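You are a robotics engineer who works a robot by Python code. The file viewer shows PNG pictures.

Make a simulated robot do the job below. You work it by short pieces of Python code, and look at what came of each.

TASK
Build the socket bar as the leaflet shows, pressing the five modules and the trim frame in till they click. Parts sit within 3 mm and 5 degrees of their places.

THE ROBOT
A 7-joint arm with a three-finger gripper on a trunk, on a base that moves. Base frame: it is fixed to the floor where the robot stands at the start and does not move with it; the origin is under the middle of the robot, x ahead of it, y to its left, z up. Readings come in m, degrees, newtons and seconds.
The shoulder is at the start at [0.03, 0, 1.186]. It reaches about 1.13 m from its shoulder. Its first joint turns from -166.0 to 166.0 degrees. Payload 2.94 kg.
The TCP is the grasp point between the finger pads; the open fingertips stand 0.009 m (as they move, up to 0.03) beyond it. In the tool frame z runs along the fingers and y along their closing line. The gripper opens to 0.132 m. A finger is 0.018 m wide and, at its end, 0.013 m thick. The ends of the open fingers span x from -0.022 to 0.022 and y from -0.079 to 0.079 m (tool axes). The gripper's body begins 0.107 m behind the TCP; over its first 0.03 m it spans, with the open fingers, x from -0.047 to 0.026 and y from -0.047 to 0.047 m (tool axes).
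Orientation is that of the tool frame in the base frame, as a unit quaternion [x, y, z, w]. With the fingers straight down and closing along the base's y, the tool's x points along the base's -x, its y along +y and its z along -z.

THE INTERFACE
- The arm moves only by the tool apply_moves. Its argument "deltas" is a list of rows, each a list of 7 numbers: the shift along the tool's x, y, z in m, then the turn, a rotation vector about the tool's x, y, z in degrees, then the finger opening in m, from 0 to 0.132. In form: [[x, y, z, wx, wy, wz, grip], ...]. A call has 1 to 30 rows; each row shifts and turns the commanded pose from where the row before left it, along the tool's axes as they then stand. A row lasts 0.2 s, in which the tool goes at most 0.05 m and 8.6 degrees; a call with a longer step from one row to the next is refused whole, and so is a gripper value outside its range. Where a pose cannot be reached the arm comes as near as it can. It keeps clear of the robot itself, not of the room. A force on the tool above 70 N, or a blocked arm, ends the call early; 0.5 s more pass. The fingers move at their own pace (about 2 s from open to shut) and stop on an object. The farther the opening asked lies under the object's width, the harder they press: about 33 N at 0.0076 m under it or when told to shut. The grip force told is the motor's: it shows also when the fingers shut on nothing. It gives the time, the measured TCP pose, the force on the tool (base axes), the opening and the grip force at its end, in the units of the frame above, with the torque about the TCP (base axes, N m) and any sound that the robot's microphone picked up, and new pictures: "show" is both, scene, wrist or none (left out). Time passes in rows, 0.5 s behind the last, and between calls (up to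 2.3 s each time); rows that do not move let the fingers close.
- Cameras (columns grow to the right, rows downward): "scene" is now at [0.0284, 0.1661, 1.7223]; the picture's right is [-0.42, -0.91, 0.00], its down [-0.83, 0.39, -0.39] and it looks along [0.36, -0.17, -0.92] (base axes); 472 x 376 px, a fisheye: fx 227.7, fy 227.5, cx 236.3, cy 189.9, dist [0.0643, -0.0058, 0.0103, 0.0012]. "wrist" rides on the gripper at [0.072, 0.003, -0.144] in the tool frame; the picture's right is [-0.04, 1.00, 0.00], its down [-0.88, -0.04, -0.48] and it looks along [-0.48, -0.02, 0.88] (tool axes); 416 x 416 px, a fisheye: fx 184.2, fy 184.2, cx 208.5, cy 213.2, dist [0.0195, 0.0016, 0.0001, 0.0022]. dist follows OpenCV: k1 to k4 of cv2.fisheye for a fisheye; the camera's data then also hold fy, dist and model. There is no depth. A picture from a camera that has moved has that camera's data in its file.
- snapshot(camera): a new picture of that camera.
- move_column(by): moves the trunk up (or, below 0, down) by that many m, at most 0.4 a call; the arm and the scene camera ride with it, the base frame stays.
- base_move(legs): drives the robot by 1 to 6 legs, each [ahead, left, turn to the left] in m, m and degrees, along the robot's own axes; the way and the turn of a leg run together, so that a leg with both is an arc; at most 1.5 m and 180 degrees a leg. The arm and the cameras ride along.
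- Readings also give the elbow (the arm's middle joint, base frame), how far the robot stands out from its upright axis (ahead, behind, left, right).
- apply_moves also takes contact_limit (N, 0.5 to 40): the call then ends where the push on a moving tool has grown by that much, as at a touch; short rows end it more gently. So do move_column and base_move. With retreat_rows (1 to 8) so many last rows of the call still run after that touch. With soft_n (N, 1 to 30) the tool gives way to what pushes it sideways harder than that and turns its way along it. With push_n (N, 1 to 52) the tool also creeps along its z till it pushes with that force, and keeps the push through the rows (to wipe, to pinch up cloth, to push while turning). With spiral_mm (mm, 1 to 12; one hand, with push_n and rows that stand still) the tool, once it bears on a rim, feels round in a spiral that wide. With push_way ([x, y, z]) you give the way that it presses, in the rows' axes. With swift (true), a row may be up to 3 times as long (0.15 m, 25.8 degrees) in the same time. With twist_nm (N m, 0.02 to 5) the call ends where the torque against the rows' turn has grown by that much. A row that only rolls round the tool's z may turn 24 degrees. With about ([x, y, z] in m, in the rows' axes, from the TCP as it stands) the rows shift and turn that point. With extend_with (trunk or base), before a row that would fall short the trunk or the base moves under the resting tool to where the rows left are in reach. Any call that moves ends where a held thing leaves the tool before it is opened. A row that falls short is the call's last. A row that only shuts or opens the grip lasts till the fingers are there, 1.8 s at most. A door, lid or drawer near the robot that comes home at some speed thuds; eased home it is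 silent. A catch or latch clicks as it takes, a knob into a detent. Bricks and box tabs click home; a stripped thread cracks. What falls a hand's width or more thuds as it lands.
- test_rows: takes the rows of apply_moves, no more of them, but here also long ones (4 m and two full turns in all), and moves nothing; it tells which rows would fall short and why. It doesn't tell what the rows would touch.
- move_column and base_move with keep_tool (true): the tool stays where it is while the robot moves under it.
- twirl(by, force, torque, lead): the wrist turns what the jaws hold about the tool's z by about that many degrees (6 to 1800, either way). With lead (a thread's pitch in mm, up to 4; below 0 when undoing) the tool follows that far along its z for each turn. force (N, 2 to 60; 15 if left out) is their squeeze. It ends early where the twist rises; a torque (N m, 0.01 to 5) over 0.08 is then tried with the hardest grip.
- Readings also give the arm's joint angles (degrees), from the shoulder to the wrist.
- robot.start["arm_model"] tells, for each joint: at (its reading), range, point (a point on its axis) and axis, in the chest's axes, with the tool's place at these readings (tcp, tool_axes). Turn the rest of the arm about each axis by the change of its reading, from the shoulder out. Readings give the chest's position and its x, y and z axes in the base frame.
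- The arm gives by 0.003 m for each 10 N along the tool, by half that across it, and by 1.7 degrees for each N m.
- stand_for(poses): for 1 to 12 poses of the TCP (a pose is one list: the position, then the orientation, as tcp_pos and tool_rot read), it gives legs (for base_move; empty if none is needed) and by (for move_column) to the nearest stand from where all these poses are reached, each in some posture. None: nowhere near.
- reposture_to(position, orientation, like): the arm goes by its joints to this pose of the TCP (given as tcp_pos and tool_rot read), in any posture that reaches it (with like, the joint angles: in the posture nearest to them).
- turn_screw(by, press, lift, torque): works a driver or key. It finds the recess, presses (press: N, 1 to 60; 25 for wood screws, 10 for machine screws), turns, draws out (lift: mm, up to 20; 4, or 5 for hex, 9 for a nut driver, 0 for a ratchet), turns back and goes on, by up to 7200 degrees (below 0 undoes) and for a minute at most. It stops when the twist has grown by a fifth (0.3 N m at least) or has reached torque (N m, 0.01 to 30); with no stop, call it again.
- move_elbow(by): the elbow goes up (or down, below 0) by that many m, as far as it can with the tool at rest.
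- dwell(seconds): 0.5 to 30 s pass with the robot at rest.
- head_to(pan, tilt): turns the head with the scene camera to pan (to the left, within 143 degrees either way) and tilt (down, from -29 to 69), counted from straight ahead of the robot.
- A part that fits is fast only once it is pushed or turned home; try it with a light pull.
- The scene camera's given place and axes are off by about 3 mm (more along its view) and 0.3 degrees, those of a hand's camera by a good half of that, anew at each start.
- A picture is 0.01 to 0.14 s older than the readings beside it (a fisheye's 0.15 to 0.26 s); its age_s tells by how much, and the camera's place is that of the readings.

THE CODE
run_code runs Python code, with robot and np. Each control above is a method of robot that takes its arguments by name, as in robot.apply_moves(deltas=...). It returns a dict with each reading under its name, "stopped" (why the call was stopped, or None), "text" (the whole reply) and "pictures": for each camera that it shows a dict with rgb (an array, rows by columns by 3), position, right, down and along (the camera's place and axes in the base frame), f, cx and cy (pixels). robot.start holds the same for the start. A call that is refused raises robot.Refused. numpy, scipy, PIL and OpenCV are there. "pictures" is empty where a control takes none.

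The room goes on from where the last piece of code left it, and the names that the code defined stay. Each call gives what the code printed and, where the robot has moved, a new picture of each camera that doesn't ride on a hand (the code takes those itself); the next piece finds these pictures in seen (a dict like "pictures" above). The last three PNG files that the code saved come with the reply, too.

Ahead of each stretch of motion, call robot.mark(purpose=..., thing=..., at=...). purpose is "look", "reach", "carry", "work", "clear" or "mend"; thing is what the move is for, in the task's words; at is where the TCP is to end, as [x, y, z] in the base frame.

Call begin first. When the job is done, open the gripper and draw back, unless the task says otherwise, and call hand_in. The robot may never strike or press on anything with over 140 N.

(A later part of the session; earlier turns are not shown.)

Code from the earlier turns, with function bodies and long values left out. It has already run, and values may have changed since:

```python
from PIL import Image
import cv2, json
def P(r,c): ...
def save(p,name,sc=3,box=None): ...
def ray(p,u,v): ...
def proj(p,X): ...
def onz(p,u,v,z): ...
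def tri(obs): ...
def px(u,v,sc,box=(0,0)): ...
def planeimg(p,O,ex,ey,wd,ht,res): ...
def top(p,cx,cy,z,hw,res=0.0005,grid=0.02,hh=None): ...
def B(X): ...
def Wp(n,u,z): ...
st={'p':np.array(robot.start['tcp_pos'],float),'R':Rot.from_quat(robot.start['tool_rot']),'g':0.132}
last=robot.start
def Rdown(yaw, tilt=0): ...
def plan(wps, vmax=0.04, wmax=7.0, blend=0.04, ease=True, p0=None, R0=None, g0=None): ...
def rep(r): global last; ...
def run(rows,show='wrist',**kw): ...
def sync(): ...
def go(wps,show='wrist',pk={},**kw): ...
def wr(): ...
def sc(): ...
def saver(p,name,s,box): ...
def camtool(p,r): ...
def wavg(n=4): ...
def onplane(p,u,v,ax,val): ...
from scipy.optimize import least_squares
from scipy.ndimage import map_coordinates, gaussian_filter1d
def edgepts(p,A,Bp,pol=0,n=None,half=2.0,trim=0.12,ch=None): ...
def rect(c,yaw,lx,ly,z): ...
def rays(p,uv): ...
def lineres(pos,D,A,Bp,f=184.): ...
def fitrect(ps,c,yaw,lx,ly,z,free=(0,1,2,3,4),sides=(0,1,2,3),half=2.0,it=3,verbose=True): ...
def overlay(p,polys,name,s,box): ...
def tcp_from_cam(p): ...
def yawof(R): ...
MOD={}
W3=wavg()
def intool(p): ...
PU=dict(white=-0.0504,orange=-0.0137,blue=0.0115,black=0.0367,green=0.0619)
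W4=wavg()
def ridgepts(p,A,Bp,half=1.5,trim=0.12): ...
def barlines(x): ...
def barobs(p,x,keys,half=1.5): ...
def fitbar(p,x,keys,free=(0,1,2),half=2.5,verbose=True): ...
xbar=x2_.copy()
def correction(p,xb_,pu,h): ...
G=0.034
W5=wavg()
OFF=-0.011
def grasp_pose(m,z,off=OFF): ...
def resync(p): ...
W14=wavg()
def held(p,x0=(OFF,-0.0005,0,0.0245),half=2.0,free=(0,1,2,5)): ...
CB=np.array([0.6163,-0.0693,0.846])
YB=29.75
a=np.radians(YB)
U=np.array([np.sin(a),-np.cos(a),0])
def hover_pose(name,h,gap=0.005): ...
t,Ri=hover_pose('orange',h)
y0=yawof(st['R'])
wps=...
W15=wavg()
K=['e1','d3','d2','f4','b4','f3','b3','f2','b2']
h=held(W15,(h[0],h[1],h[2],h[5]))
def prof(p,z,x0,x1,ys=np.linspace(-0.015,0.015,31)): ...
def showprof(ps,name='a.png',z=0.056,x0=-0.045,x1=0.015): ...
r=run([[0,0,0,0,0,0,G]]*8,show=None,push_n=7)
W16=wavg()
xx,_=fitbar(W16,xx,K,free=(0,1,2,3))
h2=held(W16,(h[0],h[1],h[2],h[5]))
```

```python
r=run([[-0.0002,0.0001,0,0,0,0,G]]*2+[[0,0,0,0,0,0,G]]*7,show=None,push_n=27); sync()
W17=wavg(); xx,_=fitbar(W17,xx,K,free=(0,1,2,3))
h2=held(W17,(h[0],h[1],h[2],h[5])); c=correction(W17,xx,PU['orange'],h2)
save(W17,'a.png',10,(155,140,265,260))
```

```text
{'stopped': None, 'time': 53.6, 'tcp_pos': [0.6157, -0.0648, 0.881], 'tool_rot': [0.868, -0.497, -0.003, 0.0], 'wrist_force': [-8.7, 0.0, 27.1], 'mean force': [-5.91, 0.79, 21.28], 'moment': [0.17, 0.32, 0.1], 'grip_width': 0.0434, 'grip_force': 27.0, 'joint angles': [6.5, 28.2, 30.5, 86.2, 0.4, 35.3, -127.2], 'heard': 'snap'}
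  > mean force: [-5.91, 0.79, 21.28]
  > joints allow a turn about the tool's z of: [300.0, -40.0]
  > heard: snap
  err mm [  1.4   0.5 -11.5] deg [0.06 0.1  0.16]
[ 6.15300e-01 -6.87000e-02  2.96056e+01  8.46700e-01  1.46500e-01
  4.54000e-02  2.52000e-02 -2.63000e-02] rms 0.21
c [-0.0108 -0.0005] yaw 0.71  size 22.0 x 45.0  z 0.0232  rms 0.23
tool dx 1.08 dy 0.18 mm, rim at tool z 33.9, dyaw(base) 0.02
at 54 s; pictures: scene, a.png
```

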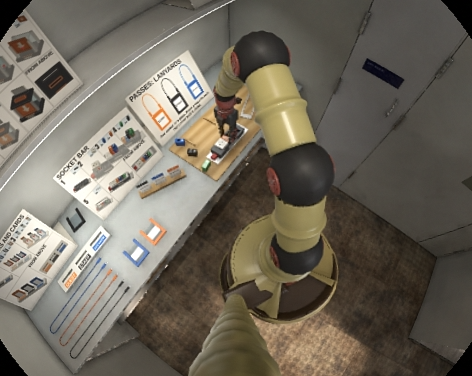

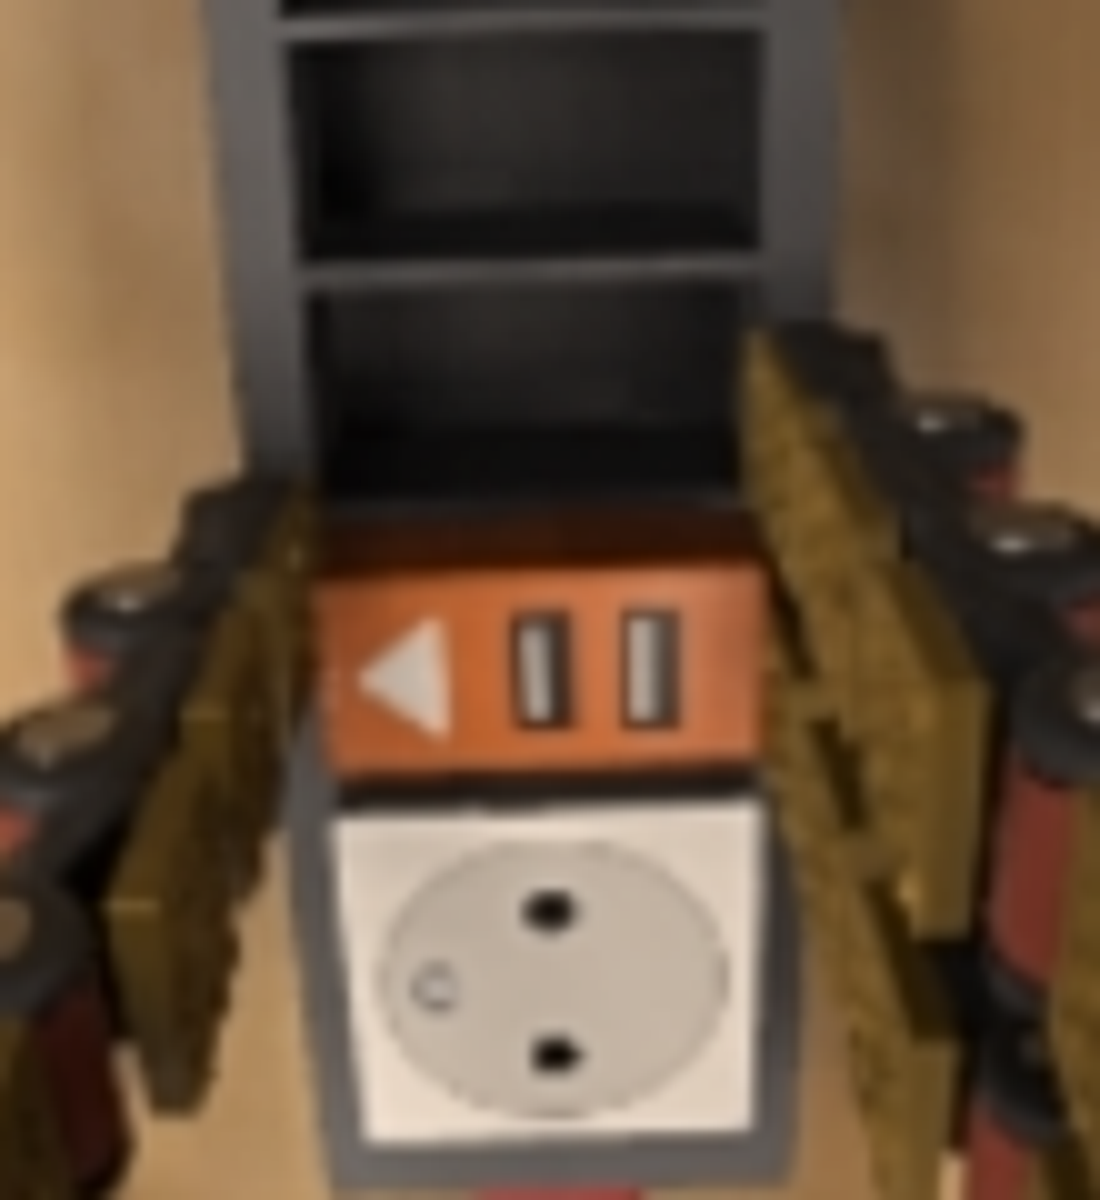

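```python
def pull(F,extra=0.003):
    d=F*0.0005+extra
    r=run([[0,0,-d/4,0,0,0,G]]*4+[[0,0,0,0,0,0,G]]*2,show=None); sync(); return r
z0=last['tcp_pos'][2]
r=pull(27.1)
W18=wavg(); xx,_=fitbar(W18,xx,K,free=(0,1,2,3)); h2=held(W18,(h[0],h[1],h[2],h[5])); c=correction(W18,xx,PU['orange'],h2)
def leave_to(name,prev,Wl,zg=0.8675):
    resync(Wl); st['p'][2]+=0.002
    hp,hR=grasp_pose(MOD[name],0.897)
    robot.mark(purpose='clear',thing=prev+' module',at=[float(st['p'][0]),float(st['p'][1]),0.91])
    r=run([[0,0,0,0,0,0,0.056]],show=None)
    robot.mark(purpose='reach',thing=name+' module',at=[float(hp[0]),float(hp[1]),zg])
    r=go([(st['p']*[1,1,0]+[0,0,0.918],Rdown(118),0.062),(hp,hR,0.066)],show=None,pk=dict(blend=0.012,vmax=0.025,wmax=7.8))
    W=wavg(); print(tcp_from_cam(W)[0],yawof(tcp_from_cam(W)[1]))
    m=fitrect([W],MOD[name][:2],MOD[name][2],.045,.022,.8413,free=(0,1,2),half=3.5)
    m=fitrect([W],m[:2],m[2],.045,.022,.8413,half=1.5)
    overlay(W,[rect(m[:2],*m[2:])],'a.png',8,(130,120,290,260))
    return W,m
if r['mean force'][2]<-1.5 and c[2]-h2[5]<0.0128:
    W19,mb=leave_to('blue','orange',W18)
```

```text
{'stopped': None, 'time': 55.0, 'tcp_pos': [0.615, -0.0653, 0.8829], 'tool_rot': [0.867, -0.498, 0.002, 0.001], 'wrist_force': [1.2, 1.4, -8.5], 'mean force': [0.34, 0.7, -8.37], 'moment': [-0.03, -0.09, 0.02], 'grip_width': 0.0434, 'grip_force': 27.0, 'joint angles': [6.4, 26.6, 31.0, 87.7, -0.1, 34.3, -126.7]}
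  > mean force: [0.34, 0.7, -8.37]
  > joints allow a turn about the tool's z of: [300.0, -40.0]
  err mm [ -0.8  -0.5 -14.6] deg [-0.38 -0.44 -0.16]
[ 6.17000e-01 -6.93000e-02  2.95069e+01  8.47100e-01  1.46500e-01
  4.54000e-02  2.52000e-02 -2.63000e-02] rms 0.30
c [-0.0106 -0.0007] yaw 0.75  size 22.0 x 45.0  z 0.0227  rms 0.25
tool dx 0.97 dy 0.02 mm, rim at tool z 35.1, dyaw(base) -0.07
{'stopped': None, 'time': 57.0, 'tcp_pos': [0.6149, -0.0653, 0.8842], 'tool_rot': [0.867, -0.498, 0.001, 0.001], 'wrist_force': [-0.1, -0.2, -0.6], 'mean force': [0.57, 0.68, -0.7], 'moment': [0.04, 0.0, 0.0], 'grip_width': 0.0555, 'grip_force': 0.0, 'joint angles': [6.4, 26.7, 30.9, 87.5, -0.1, 34.5, -126.7]}
  > mean force: [0.57, 0.68, -0.7]
  > joints allow a turn about the tool's z of: [300.0, -40.0]
  err mm [ 0.5  0.6 -0. ] deg [-0.16 -0.04 -0.07]
{'stopped': None, 'time': 62.4, 'tcp_pos': [0.7006, 0.1516, 0.898], 'tool_rot': [0.239, 0.971, -0.002, 0.002], 'wrist_force': [-0.1, -0.6, 0.1], 'moment': [-0.02, 0.0, -0.01], 'grip_width': 0.066, 'grip_force': 0.0, 'joint angles': [-12.8, 37.9, 24.4, 72.0, -0.3, 45.2, 40.7]}
  > joints allow a turn about the tool's z of: [130.0, -210.0]
  err mm [1.4 0.3 1. ] deg [-0.28 -0.17  0.41]
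[0.69825439 0.15264369 0.89785238] -27.787544926201512
c [0.7089 0.1418] yaw -117.17  size 45.0 x 22.0  z 0.8413  rms 0.29
c [0.7088 0.1418] yaw -117.21  size 44.5 x 21.6  z 0.8413  rms 0.21
at 62 s; pictures: scene, a.png
```

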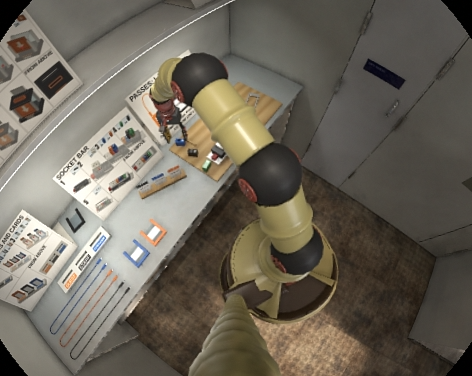

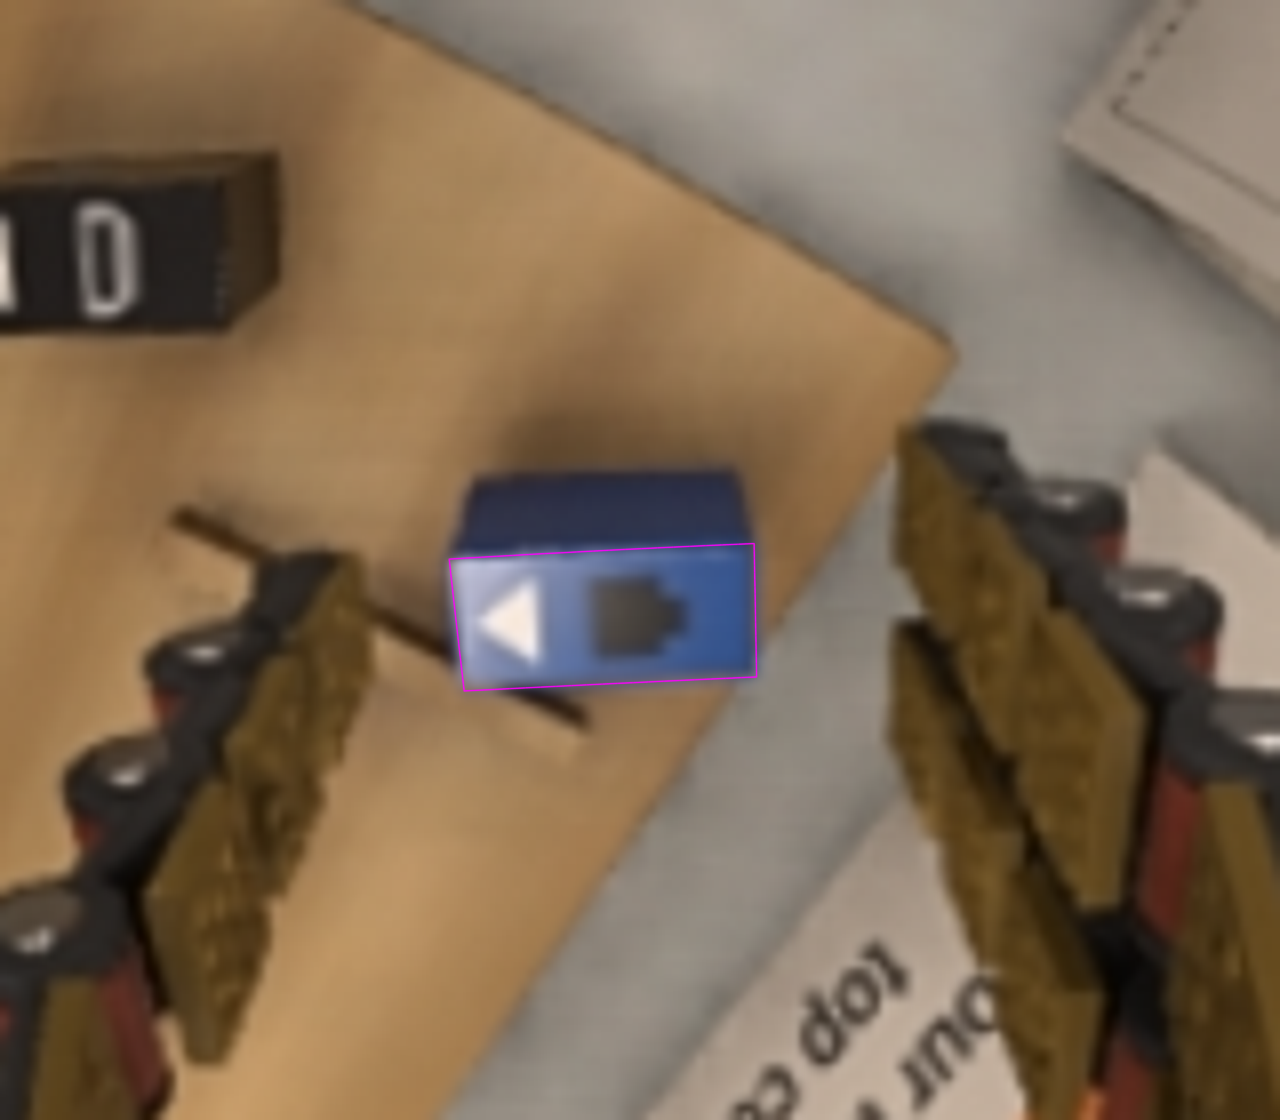

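```python
def pick(W,m,zg=0.8665):
    resync(W)
    gp,gR=grasp_pose(m,zg)
    rows=plan([(gp,gR,0.056)],vmax=0.015)+[[0,0,0,0,0,0,0.056],[0,0,0,0,0,0,G],[0,0,0,0,0,0,G]]
    r=run(rows,show=None)
    Wg=wavg(); print(tcp_from_cam(Wg)[0])
    h=held(Wg,(OFF,-0.0005,0,0.0255)); h=held(Wg,(h[0],h[1],h[2],h[5]),half=1.3)
    overlay(intool(Wg),[rect(h[:2],*h[2:])],'b.png',10,(160,150,265,250))
    return Wg,h
def carry(name,Wg,h,K):
    resync(Wg)
    t,Ri=hover_pose(name,h); t=t-U*0.0008; Ri=Rdown(YB+90+0.5)
    robot.mark(purpose='carry',thing=name+' module',at=[float(t[0]),float(t[1]),0.883])
    y0=yawof(st['R']); zt=t[2]+0.022
    dirv=(t-st['p'])*[1,1,0]; dirv/=np.linalg.norm(dirv)
    wps=[(st['p']*[1,1,0]+dirv*0.006+[0,0,0.915],Rdown(y0+0.1*(120-y0)),G),((st['p']+t)/2*[1,1,0]+[0,0,zt],Rdown((y0+119.75)/2),G),((t+U*0.004)*[1,1,0]+[0,0,zt],Rdown(118),G),(t,Ri,G)]
    r=go(wps,show=None,pk=dict(blend=0.015,vmax=0.022,wmax=7.8))
    r=robot.dwell(seconds=0.5);rep(r)
    W=wavg(); print(tcp_from_cam(W)[0],yawof(tcp_from_cam(W)[1]))
    xx,_=fitbar(W,xbar,K,free=(0,1,2,3))
    h=held(W,(h[0],h[1],h[2],h[5]),half=1.3); c=correction(W,xx,PU[name],h)
    q=intool(W); tp,R=tcp_from_cam(W)
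    overlay(q,[rect(h[:2],*h[2:])]+[[R.inv().apply(v-tp) for v in barlines(xx)[k]] for k in K],'a.png',9,(150,110,270,270))
    return W,xx,h,c
W20,h=pick(W19,mb)
if 0.041<last['grip_width']<0.046 and 0.022<h[5]<0.029:
    K=['e1','d3','f4','b4','f3','b3','d2']
    W21,xx,h,c=carry('blue',W20,h,K)
    showprof([W15,W21],'c.png')
```

```text
{'stopped': None, 'time': 65.1, 'tcp_pos': [0.7012, 0.1466, 0.8681], 'tool_rot': [0.238, 0.971, -0.001, 0.001], 'wrist_force': [0.2, 0.6, 0.9], 'mean force': [0.24, 0.02, 0.24], 'moment': [0.02, -0.03, 0.0], 'grip_width': 0.0437, 'grip_force': 27.2, 'joint angles': [-12.3, 40.2, 25.2, 71.1, -0.2, 43.0, 40.0]}
  > mean force: [0.24, 0.02, 0.24]
  > joints allow a turn about the tool's z of: [130.0, -210.0]
  err mm [ 1.9 -0.7  1.6] deg [-0.14 -0.08 -0.34]
[0.70050576 0.14705648 0.86726365]
c [-0.0122 -0.0004] yaw -0.71  size 22.0 x 45.0  z 0.0281  rms 0.30
c [-0.0122 -0.0004] yaw -0.72  size 22.0 x 45.0  z 0.0280  rms 0.30
{'stopped': None, 'time': 70.1, 'tcp_pos': [0.627, -0.0897, 0.9125], 'tool_rot': [0.867, -0.498, 0.003, 0.0], 'wrist_force': [-0.4, 0.4, -0.1], 'moment': [0.0, -0.02, 0.02], 'grip_width': 0.0437, 'grip_force': 27.5, 'joint angles': [8.7, 25.6, 30.0, 85.4, 0.0, 38.4, -128.8]}
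  > joints allow a turn about the tool's z of: [300.0, -40.0]
  err mm [-0.3 -0.4 -1. ] deg [-0.17 -0.3   0.  ]
{'stopped': None, 'time': 70.6, 'tcp_pos': [0.6272, -0.0897, 0.9125], 'tool_rot': [0.867, -0.499, 0.003, -0.001], 'wrist_force': [0.1, 0.0, 0.3], 'mean force': [0.36, -0.22, -0.41], 'moment': [0.01, -0.01, -0.02], 'grip_width': 0.0437, 'grip_force': 27.6, 'joint angles': [8.7, 25.6, 30.0, 85.4, 0.0, 38.4, -128.8]}
  > mean force: [0.36, -0.22, -0.41]
[ 0.62637058 -0.09255993  0.9110631 ] 120.14126704080508
[ 6.15800e-01 -6.98000e-02  3.00051e+01  8.43500e-01  1.46500e-01
  4.54000e-02  2.52000e-02 -2.63000e-02] rms 0.23
c [-0.0122 -0.0007] yaw 0.73  size 22.0 x 45.0  z 0.0277  rms 0.30
tool dx -1.63 dy -1.30 mm, rim at tool z 67.5, dyaw(base) 0.59
at 71 s; pictures: scene, b.png, a.png, c.png
```

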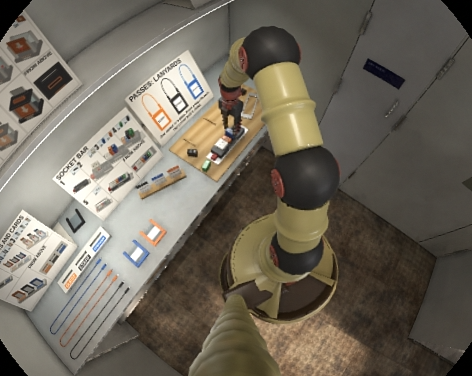

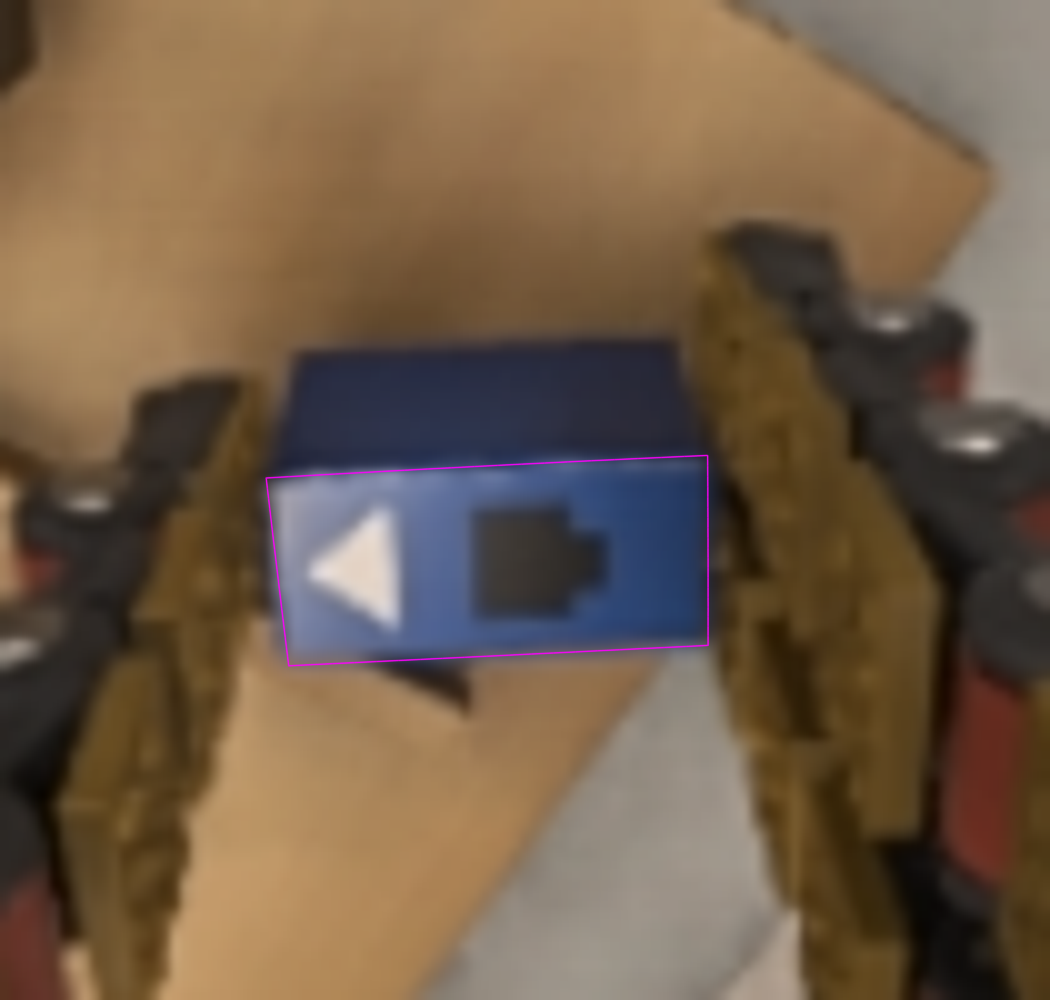

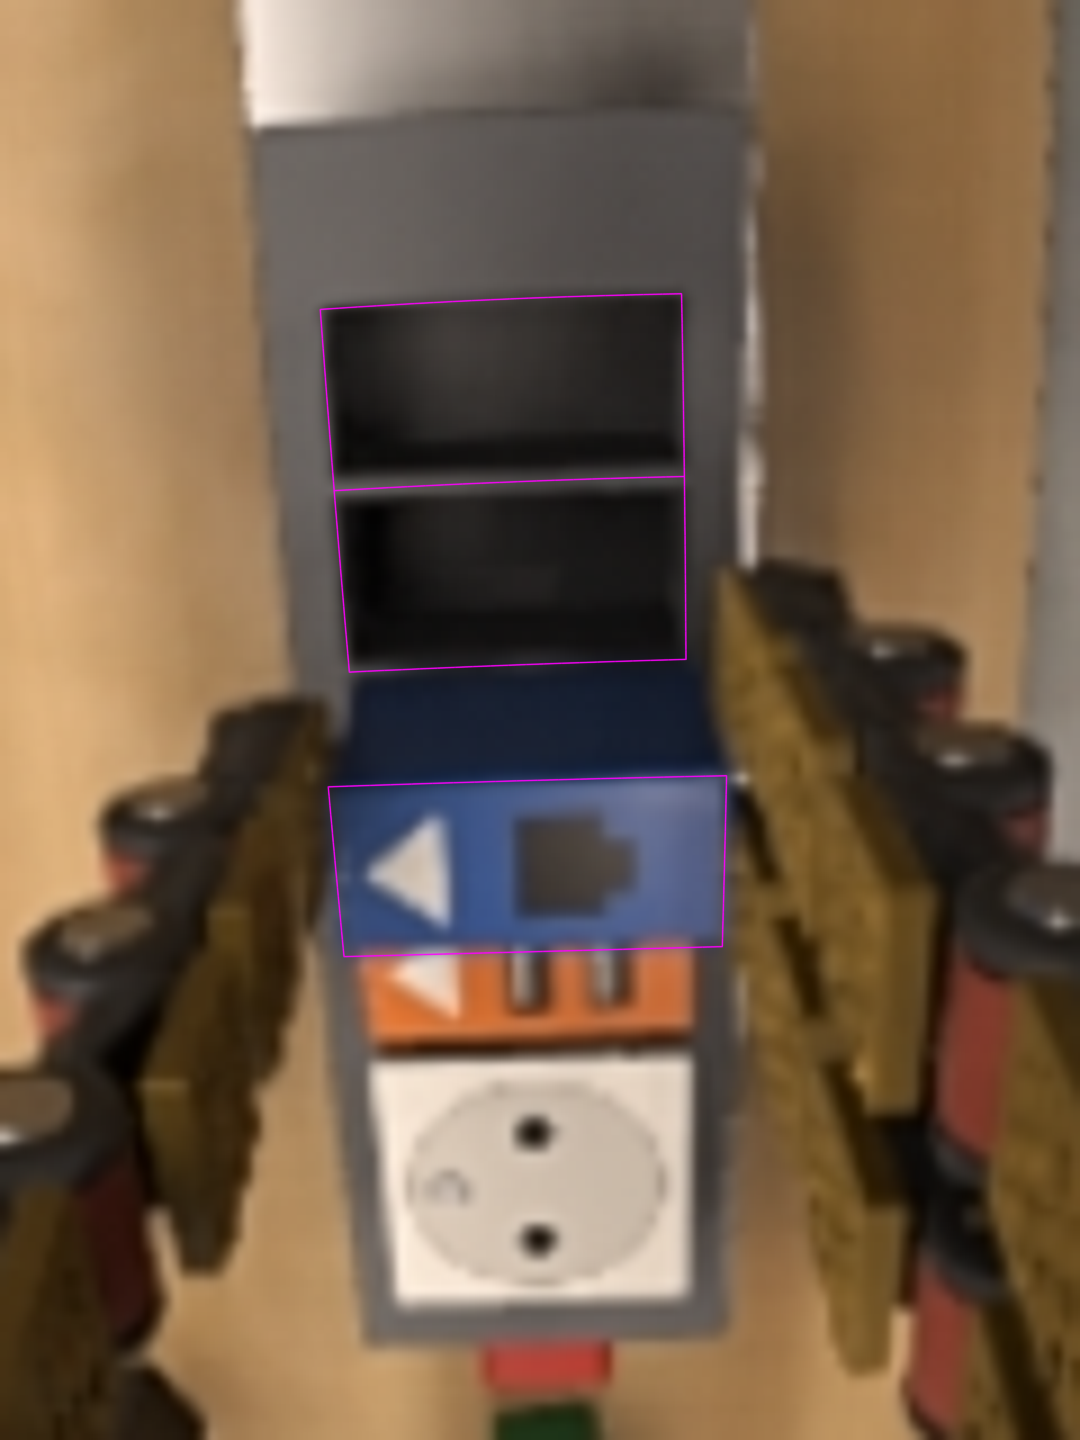

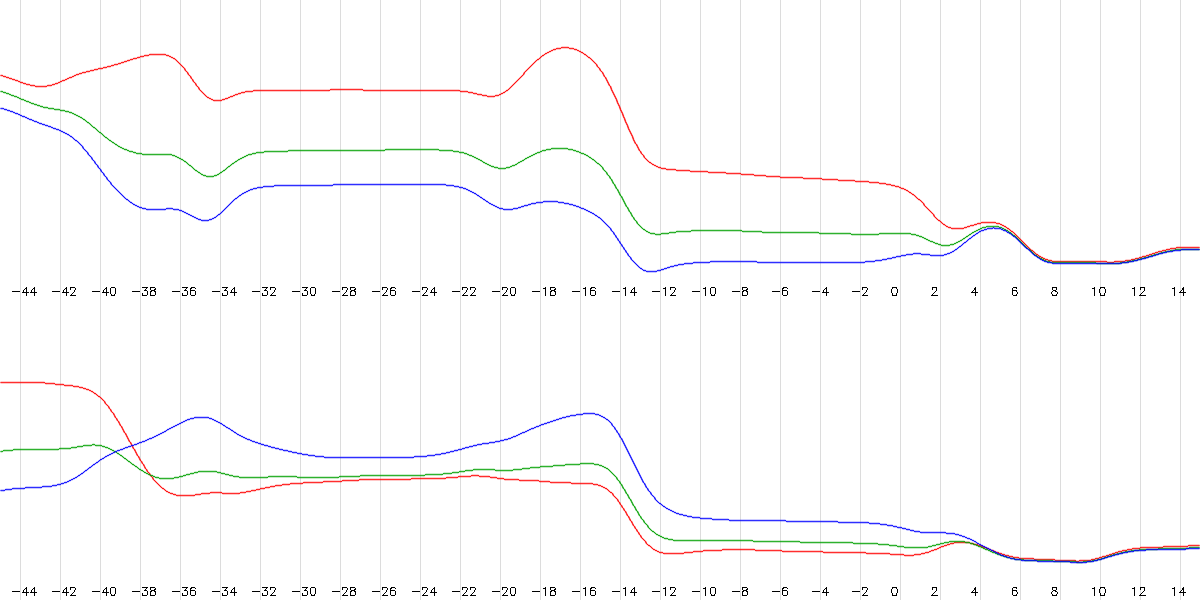

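```python
_bl=barlines
OUT=dict(u0=-0.0966,u1=0.0966)
def barlines(x):
    o=_bl(x); c=np.array([x[0],x[1],x[3]]);a=np.radians(x[2]);n=np.array([np.cos(a),np.sin(a),0]);u=np.array([n[1],-n[0],0])
    o['o0']=(c+u*OUT['u0']+n*0.012,c+u*OUT['u0']+n*0.030); o['o0b']=(c+u*OUT['u0']-n*0.012,c+u*OUT['u0']-n*0.030)
    o['o1']=(c+u*OUT['u1']-n*0.03,c+u*OUT['u1']+n*0.03)
    o['sf']=(c-n*0.0305+u*0.03,c-n*0.0305+u*0.096); o['sb']=(c+n*0.0305+u*0.03,c+n*0.0305+u*0.096)
    return o
KO=['o0','o0b','o1']
for nm,p,KK,pu,hh in [('W15',W15,['e1','d3','d2','f4','b4','f3','b3','f2','b2'],'orange',[-0.011,-0.0008,1.0,0,0,0.0235]),('W16',W16,['e1','d3','d2','f4','b4','f3','b3'],'orange',[-0.011,-0.0008,1.0,0,0,0.0235]),('W17',W17,['e1','d3','d2','f4','b4','f3','b3'],'orange',[-0.011,-0.0008,1.0,0,0,0.0235]),('W21',W21,['e1','d3','f4','b4','f3','b3'],'blue',h)]:
    y,_=fitbar(p,xbar,KK,free=(0,1,2,3),verbose=False); y,_=fitbar(p,y,KK+KO,free=(0,1,2,3),half=1.5); print(nm,end=' '); correction(p,y,PU[pu],hh)
for z in (0.026,0.027): held(W21,(h[0],h[1],h[2],z),half=1.3,free=(0,1,2))
```

```text
[ 6.15900e-01 -6.86000e-02  2.96713e+01  8.45500e-01  1.46500e-01
  4.54000e-02  2.52000e-02 -2.63000e-02] rms 0.26
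W15 tool dx -0.06 dy -0.88 mm, rim at tool z 64.9, dyaw(base) 1.13
[ 6.15300e-01 -6.89000e-02  2.98961e+01  8.44600e-01  1.46500e-01
  4.54000e-02  2.52000e-02 -2.63000e-02] rms 0.25
W16 tool dx 1.22 dy 0.60 mm, rim at tool z 46.9, dyaw(base) 0.61
[ 6.1540e-01 -6.8700e-02  2.9596e+01  8.4640e-01  1.4650e-01  4.5400e-02
  2.5200e-02 -2.6300e-02] rms 0.21
W17 tool dx 1.27 dy 0.51 mm, rim at tool z 34.2, dyaw(base) 0.30
[ 6.16200e-01 -6.99000e-02  2.96217e+01  8.43900e-01  1.46500e-01
  4.54000e-02  2.52000e-02 -2.63000e-02] rms 0.37
W21 tool dx -1.40 dy -1.53 mm, rim at tool z 67.1, dyaw(base) 0.21
c [-0.0114 -0.0008] yaw 0.66  size 22.0 x 45.0  z 0.0260  rms 0.32
c [-0.0119 -0.0007] yaw 0.68  size 22.0 x 45.0  z 0.0270  rms 0.28
at 71 s; pictures: none, as the robot has not moved
```

```python
def feed(name,dx,dy,dyaw,K,xx,h,down=0.004):
    robot.mark(purpose='work',thing=name+' module',at=[float(st['p'][0]),float(st['p'][1]),0.884])
    r=run([[dx*0.7,dy*0.7,down*0.3,0,0,-dyaw,G],[dx*0.3,dy*0.3,down*0.7,0,0,0,G]],show=None)
    r=run([[0,0,0,0,0,0,G]]*8,show=None,push_n=7); sync()
    return look(name,K,xx,h)
def look(name,K,xx,h):
    W=wavg(); xx,_=fitbar(W,xx,K,free=(0,1,2,3)); xx,_=fitbar(W,xx,K+KO,free=(0,1,2,3),half=1.5,verbose=False)
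    h2=held(W,(h[0],h[1],h[2],h[5]),half=1.3); c=correction(W,xx,PU[name],h2)
    print('top stands %.1f mm over the rim'%((c[2]-h2[5])*1e3))
    save(W,'a.png',9,(150,120,270,280)); return W,xx,h2,c
K=['e1','d3','f4','b4','f3','b3']
W22,xx,h2,c=feed('blue',-0.003,-0.0018,0.3,K,xx,h)
```

```text
{'stopped': None, 'time': 71.4, 'tcp_pos': [0.6292, -0.0863, 0.91], 'tool_rot': [0.869, -0.495, 0.004, 0.0], 'wrist_force': [1.0, -0.3, -0.2], 'moment': [0.05, 0.01, 0.01], 'grip_width': 0.0437, 'grip_force': 27.9, 'joint angles': [8.3, 25.9, 30.1, 85.3, -0.1, 38.1, -128.9]}
  > joints allow a turn about the tool's z of: [300.0, -40.0]
  err mm [ 1.8 -0.5  0.5] deg [-0.23 -0.4   0.12]
{'stopped': None, 'time': 73.2, 'tcp_pos': [0.6257, -0.0872, 0.8961], 'tool_rot': [0.869, -0.496, 0.0, -0.001], 'wrist_force': [-2.8, 2.0, 3.0], 'mean force': [-1.34, 1.34, 1.33], 'moment': [0.14, 0.14, -0.03], 'grip_width': 0.0437, 'grip_force': 27.3, 'joint angles': [8.4, 27.2, 30.5, 84.6, 0.2, 37.4, -129.2]}
  > mean force: [-1.34, 1.34, 1.33]
  > joints allow a turn about the tool's z of: [300.0, -40.0]
  err mm [ -1.7  -1.4 -13.4] deg [ 0.1  -0.06  0.02]
[ 6.16900e-01 -7.03000e-02  2.99611e+01  8.46700e-01  1.46500e-01
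  4.54000e-02  2.52000e-02 -2.63000e-02] rms 0.17
c [-0.0121 -0.0007] yaw 1.03  size 22.0 x 45.0  z 0.0274  rms 0.40
tool dx 2.62 dy 0.43 mm, rim at tool z 49.9, dyaw(base) 0.02
top stands 22.5 mm over the rim
at 73 s; pictures: scene, a.png
```

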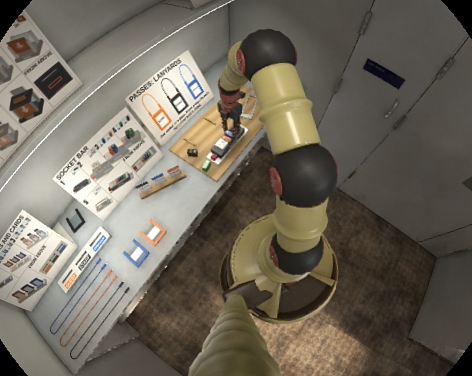

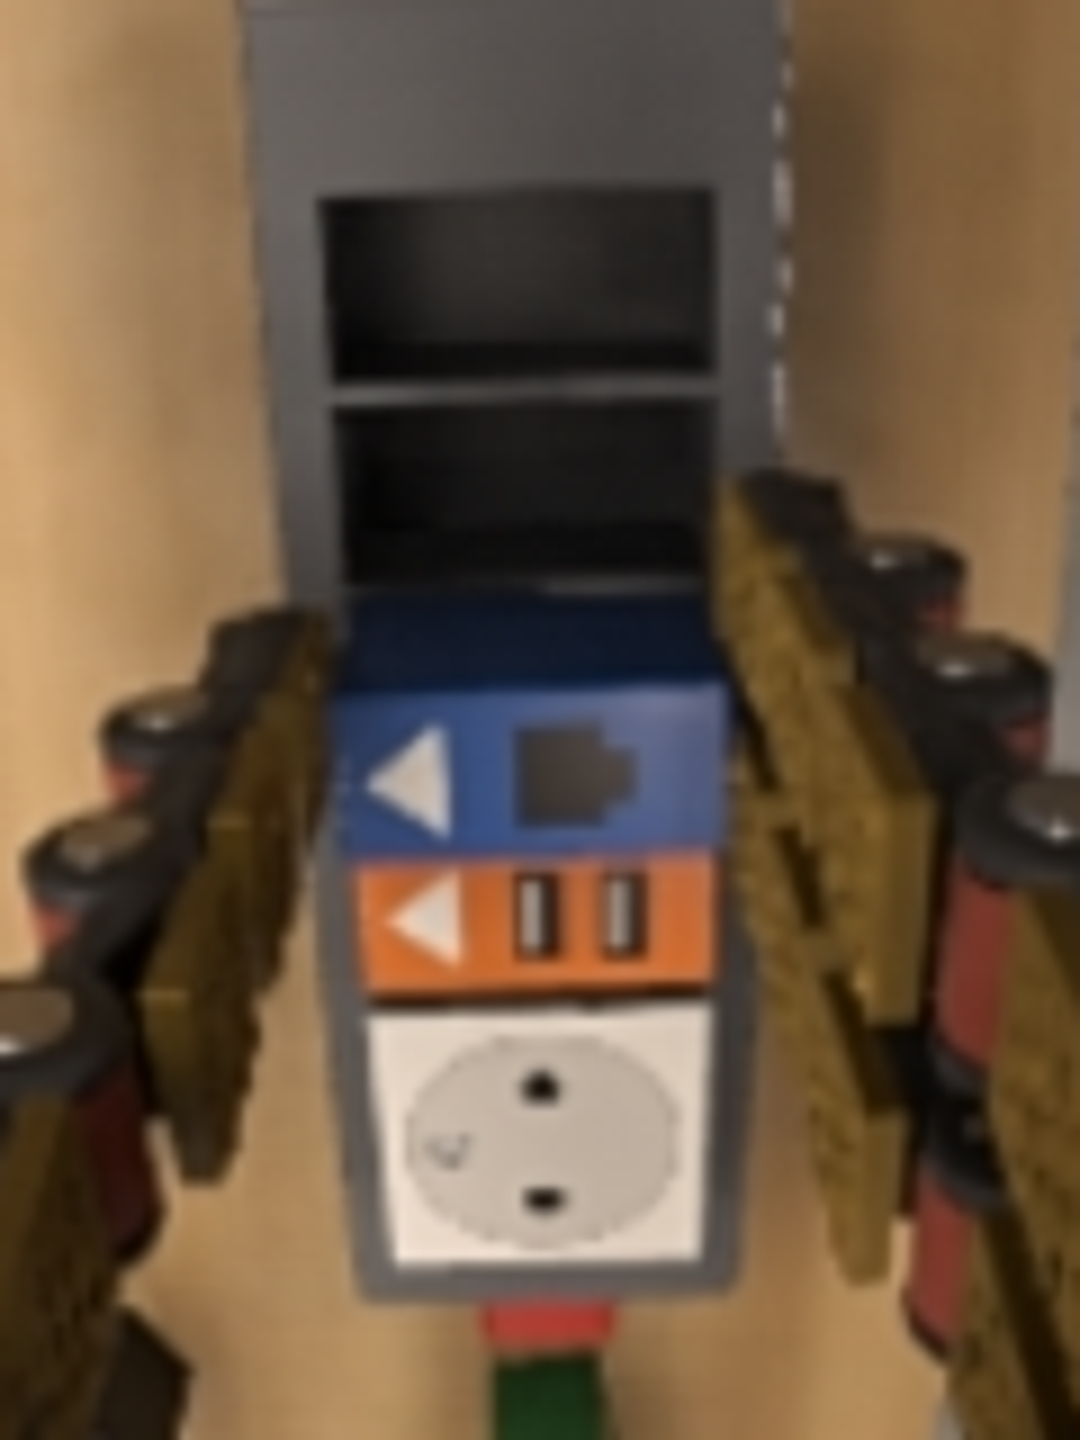

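```python
def press(name,K,xx,h,F=27):
    r=run([[-0.0001,0.0002,0,0,0,0,G]]*2+[[0,0,0,0,0,0,G]]*7,show=None,push_n=F); sync()
    snap='snap' in str(r.get('heard')); f=r['wrist_force'][2]
    out=look(name,K,xx,h)
    if snap:
        pull(f,0.001); out=look(name,K,xx,h)
    return snap,out
snap,(W23,xx,h2,c)=press('blue',K,xx,h)
```

```text
{'stopped': None, 'time': 75.2, 'tcp_pos': [0.6272, -0.0865, 0.8835], 'tool_rot': [0.869, -0.495, -0.004, -0.002], 'wrist_force': [-9.0, 1.3, 27.6], 'mean force': [-5.8, 1.15, 21.1], 'moment': [0.22, 0.34, -0.01], 'grip_width': 0.0437, 'grip_force': 27.5, 'joint angles': [8.5, 29.3, 30.6, 83.2, 0.7, 37.2, -129.7], 'heard': 'snap'}
  > mean force: [-5.8, 1.15, 21.1]
  > joints allow a turn about the tool's z of: [300.0, -40.0]
  > heard: snap
  err mm [  1.9   0.7 -12.6] deg [0.33 0.34 0.1 ]
[ 6.50300e-01 -1.29000e-01  2.72307e+01  8.43200e-01  1.46500e-01
  4.54000e-02  2.52000e-02 -2.63000e-02] rms 0.65
c [-0.0121 -0.0007] yaw 0.32  size 22.0 x 45.0  z 0.0274  rms 0.26
tool dx 73.30 dy 4.05 mm, rim at tool z 39.1, dyaw(base) -1.46
top stands 11.6 mm over the rim
{'stopped': None, 'time': 76.5, 'tcp_pos': [0.627, -0.0864, 0.8838], 'tool_rot': [0.869, -0.495, -0.001, -0.001], 'wrist_force': [-1.5, 2.0, -5.2], 'mean force': [-1.88, 2.29, -4.79], 'moment': [0.07, 0.05, -0.01], 'grip_width': 0.0437, 'grip_force': 26.9, 'joint angles': [8.5, 28.1, 31.0, 84.3, 0.4, 36.4, -129.4]}
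  > mean force: [-1.88, 2.29, -4.79]
  > joints allow a turn about the tool's z of: [300.0, -40.0]
  err mm [ -0.3   0.2 -14.5] deg [-0.27 -0.24 -0.  ]
[ 6.17300e-01 -6.88000e-02  2.89129e+01  8.44700e-01  1.46500e-01
  4.54000e-02  2.52000e-02 -2.63000e-02] rms 0.29
c [-0.0121 -0.0006] yaw 0.32  size 22.0 x 45.0  z 0.0274  rms 0.23
tool dx 2.41 dy -0.38 mm, rim at tool z 37.1, dyaw(base) -1.29
top stands 9.7 mm over the rim
at 77 s; pictures: scene, a.png
```

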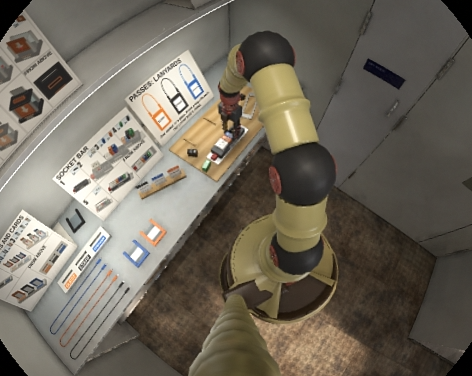

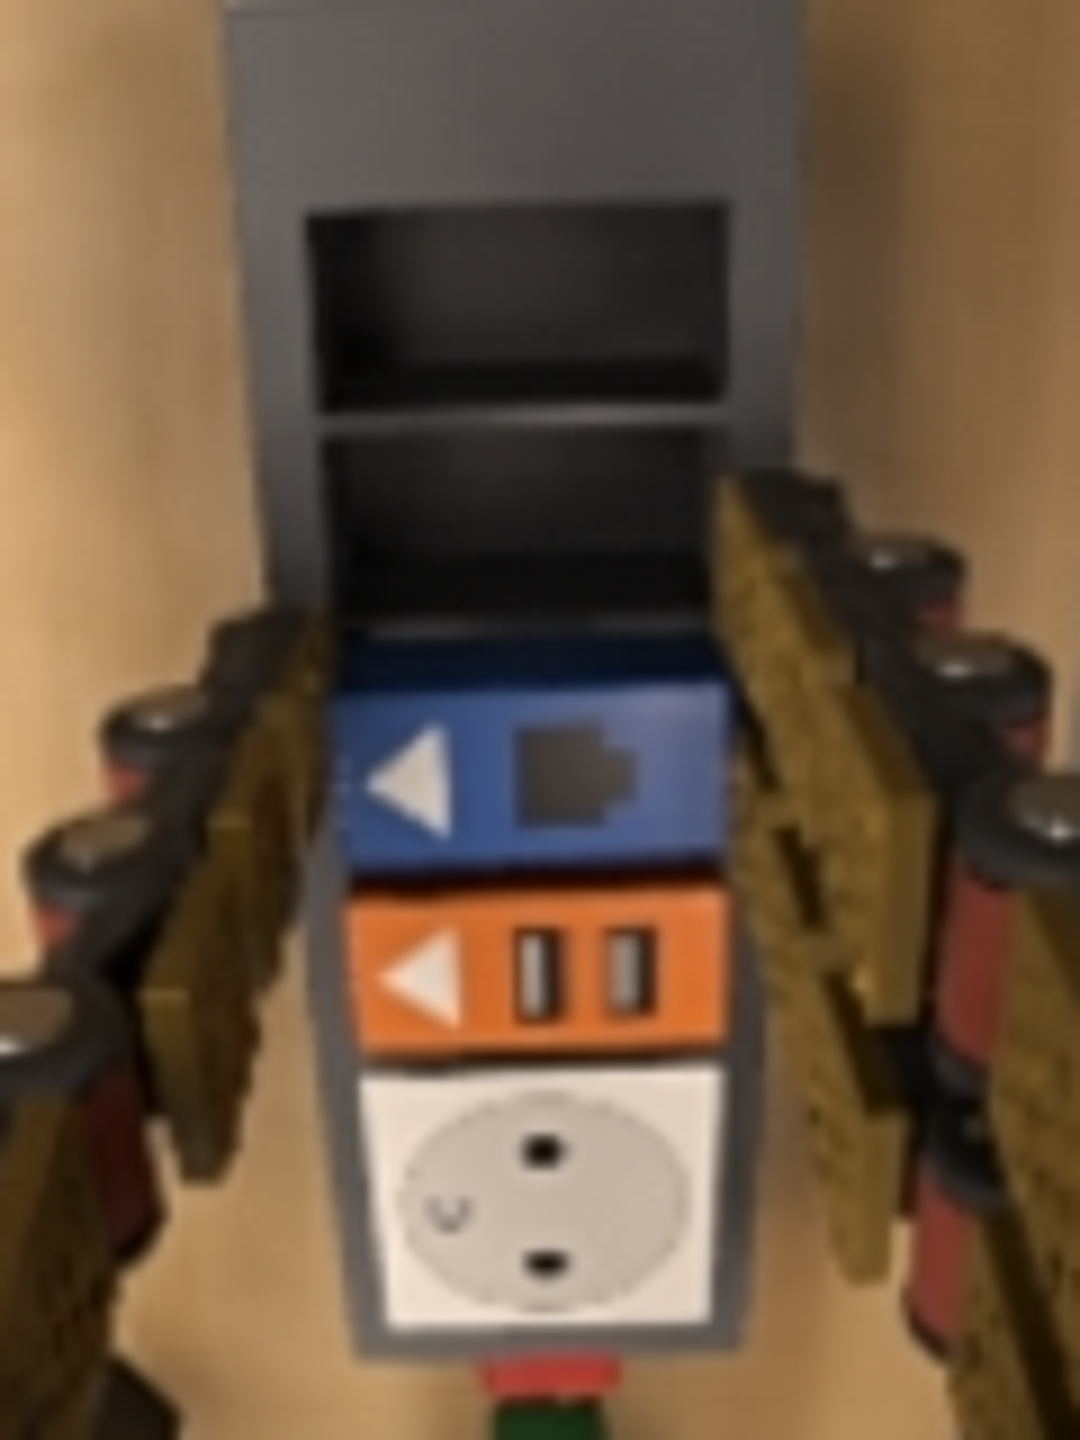

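```python
MOD['black']=np.array([0.6245,0.1085,-122.0,.045,.022,.8413])
W24,mk=leave_to('black','blue',W23)
```

```text
{'stopped': None, 'time': 78.3, 'tcp_pos': [0.6278, -0.0875, 0.884], 'tool_rot': [0.869, -0.495, -0.002, -0.001], 'wrist_force': [0.3, -0.2, 0.1], 'mean force': [0.34, 0.52, -0.96], 'moment': [-0.02, 0.02, 0.01], 'grip_width': 0.0553, 'grip_force': 0.0, 'joint angles': [8.5, 28.1, 31.0, 84.2, 0.4, 36.5, -129.4]}
  > mean force: [0.34, 0.52, -0.96]
  > joints allow a turn about the tool's z of: [300.0, -40.0]
  err mm [0.8 0.5 0. ] deg [0.21 0.14 0.08]
{'stopped': None, 'time': 83.9, 'tcp_pos': [0.6149, 0.1173, 0.8981], 'tool_rot': [0.277, 0.961, 0.0, 0.002], 'wrist_force': [0.0, 0.5, 0.5], 'moment': [-0.01, -0.01, 0.0], 'grip_width': 0.0653, 'grip_force': 0.1, 'joint angles': [-11.3, 25.6, 31.5, 85.8, 0.0, 36.6, 43.4]}
  > joints allow a turn about the tool's z of: [130.0, -210.0]
  err mm [-0.5  2.5  1.1] deg [-0.06 -0.22 -0.16]
[0.61386191 0.1173377  0.89746507] -32.155637781183344
c [0.6258 0.1074] yaw -122.82  size 45.0 x 22.0  z 0.8413  rms 0.38
c [0.6256 0.1075] yaw -123.26  size 45.5 x 21.1  z 0.8413  rms 0.26
at 84 s; pictures: scene, a.png
```

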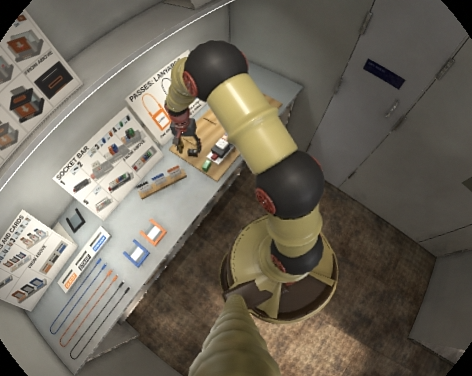

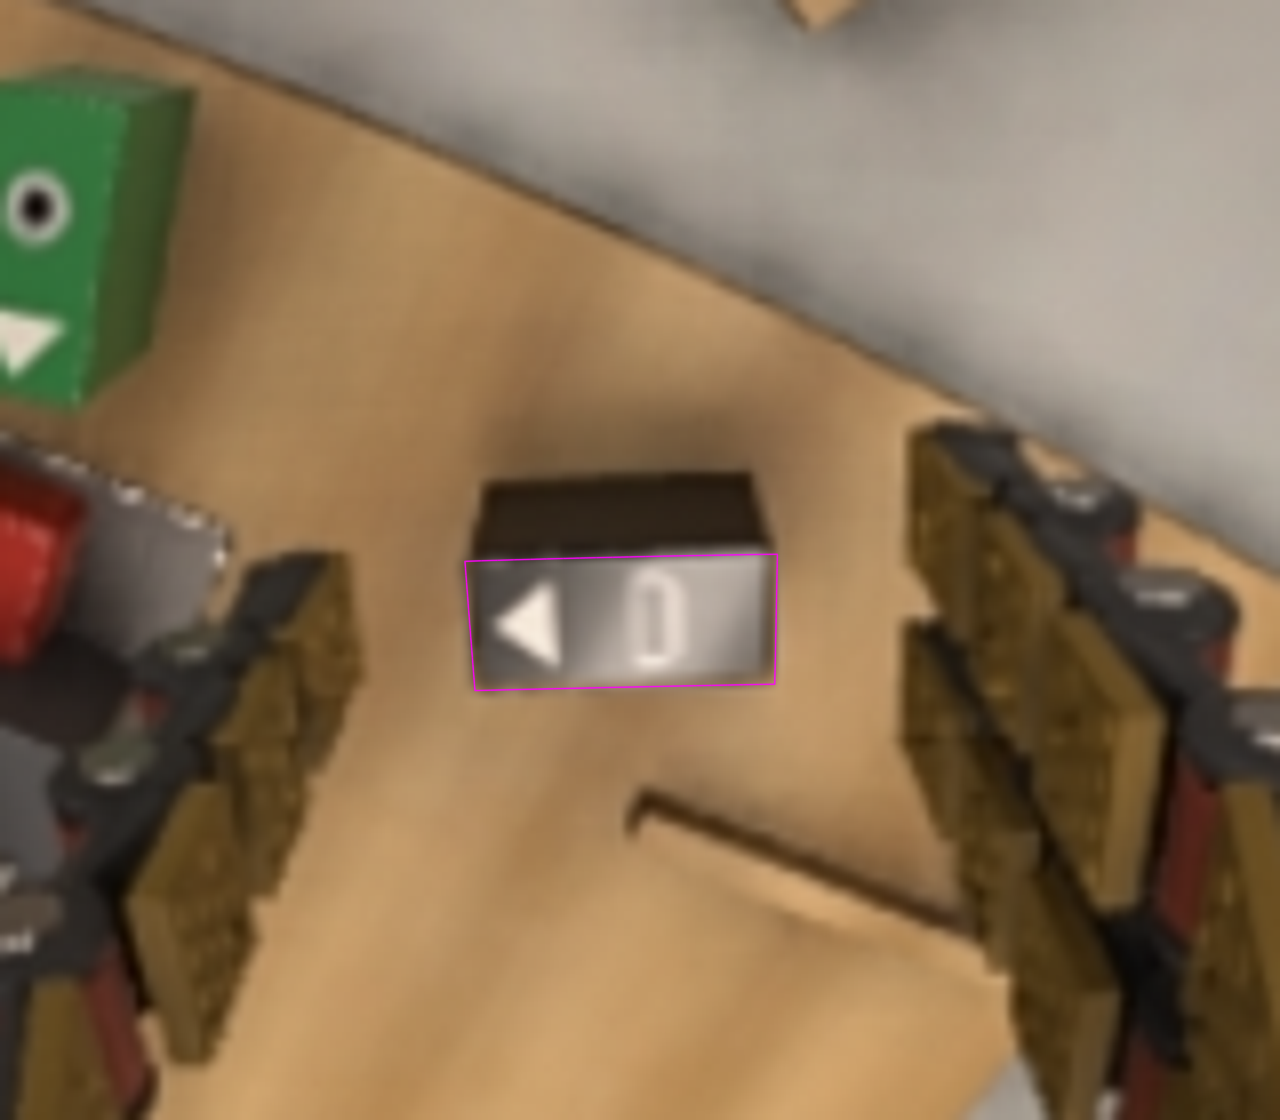

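```python
def fitbar(p,x,keys,free=(0,1,2),half=2.5,verbose=True):
    x=x.copy();free=list(free);x00=x.copy();sg=np.array([.003,.003,1,.003,.001,.001,.001,.001])
    for it in range(3):
        ob=barobs(p,x,keys,half if it==0 else 1.3); D={k:rays(p,v) for k,v in ob.items()}
        def f(y):
            xx=x.copy();xx[free]=y;Ls=barlines(xx); return np.concatenate([lineres(p['position'],D[k],*Ls[k]) for k in keys]+[0.3*(xx-x00)/sg])
        o=least_squares(f,x[free],loss='soft_l1',f_scale=0.2,x_scale=np.array([1e-3,1e-3,1,1e-3,1e-3,1e-3,1e-3,1e-3])[free]);x[free]=o.x
    if verbose: print(x[:4].round(4),'rms %.2f'%np.sqrt(np.mean(o.fun**2)))
    return x,ob
mk[2]=-122.9
W25,h=pick(W24,mk,0.866)
if 0.041<last['grip_width']<0.046 and 0.022<h[5]<0.030:
    K=['e1','f4','b4','o1','sf','sb','o0','o0b']
    W26,xx,h,c=carry('black',W25,h,K)
    showprof([W15,W21,W26],'c.png')
```

```text
{'stopped': None, 'time': 86.1, 'tcp_pos': [0.6184, 0.1115, 0.8653], 'tool_rot': [0.283, 0.959, 0.001, 0.0], 'wrist_force': [-0.3, 0.9, -0.8], 'mean force': [0.09, 0.37, 0.1], 'moment': [-0.03, -0.02, -0.02], 'grip_width': 0.0437, 'grip_force': 28.7, 'joint angles': [-10.6, 28.6, 32.4, 84.2, 0.5, 34.5, 43.1]}
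  > mean force: [0.09, 0.37, 0.1]
  > joints allow a turn about the tool's z of: [120.0, -210.0]
  err mm [ 1.8 -2.4 -0.7] deg [ 0.11 -0.03  0.02]
[0.61700684 0.11332392 0.86520667]
c [-0.0135 -0.0005] yaw 1.21  size 22.0 x 45.0  z 0.0303  rms 0.51
c [-0.0134 -0.0005] yaw 1.18  size 22.0 x 45.0  z 0.0302  rms 0.51
at 86 s; pictures: scene, b.png
```

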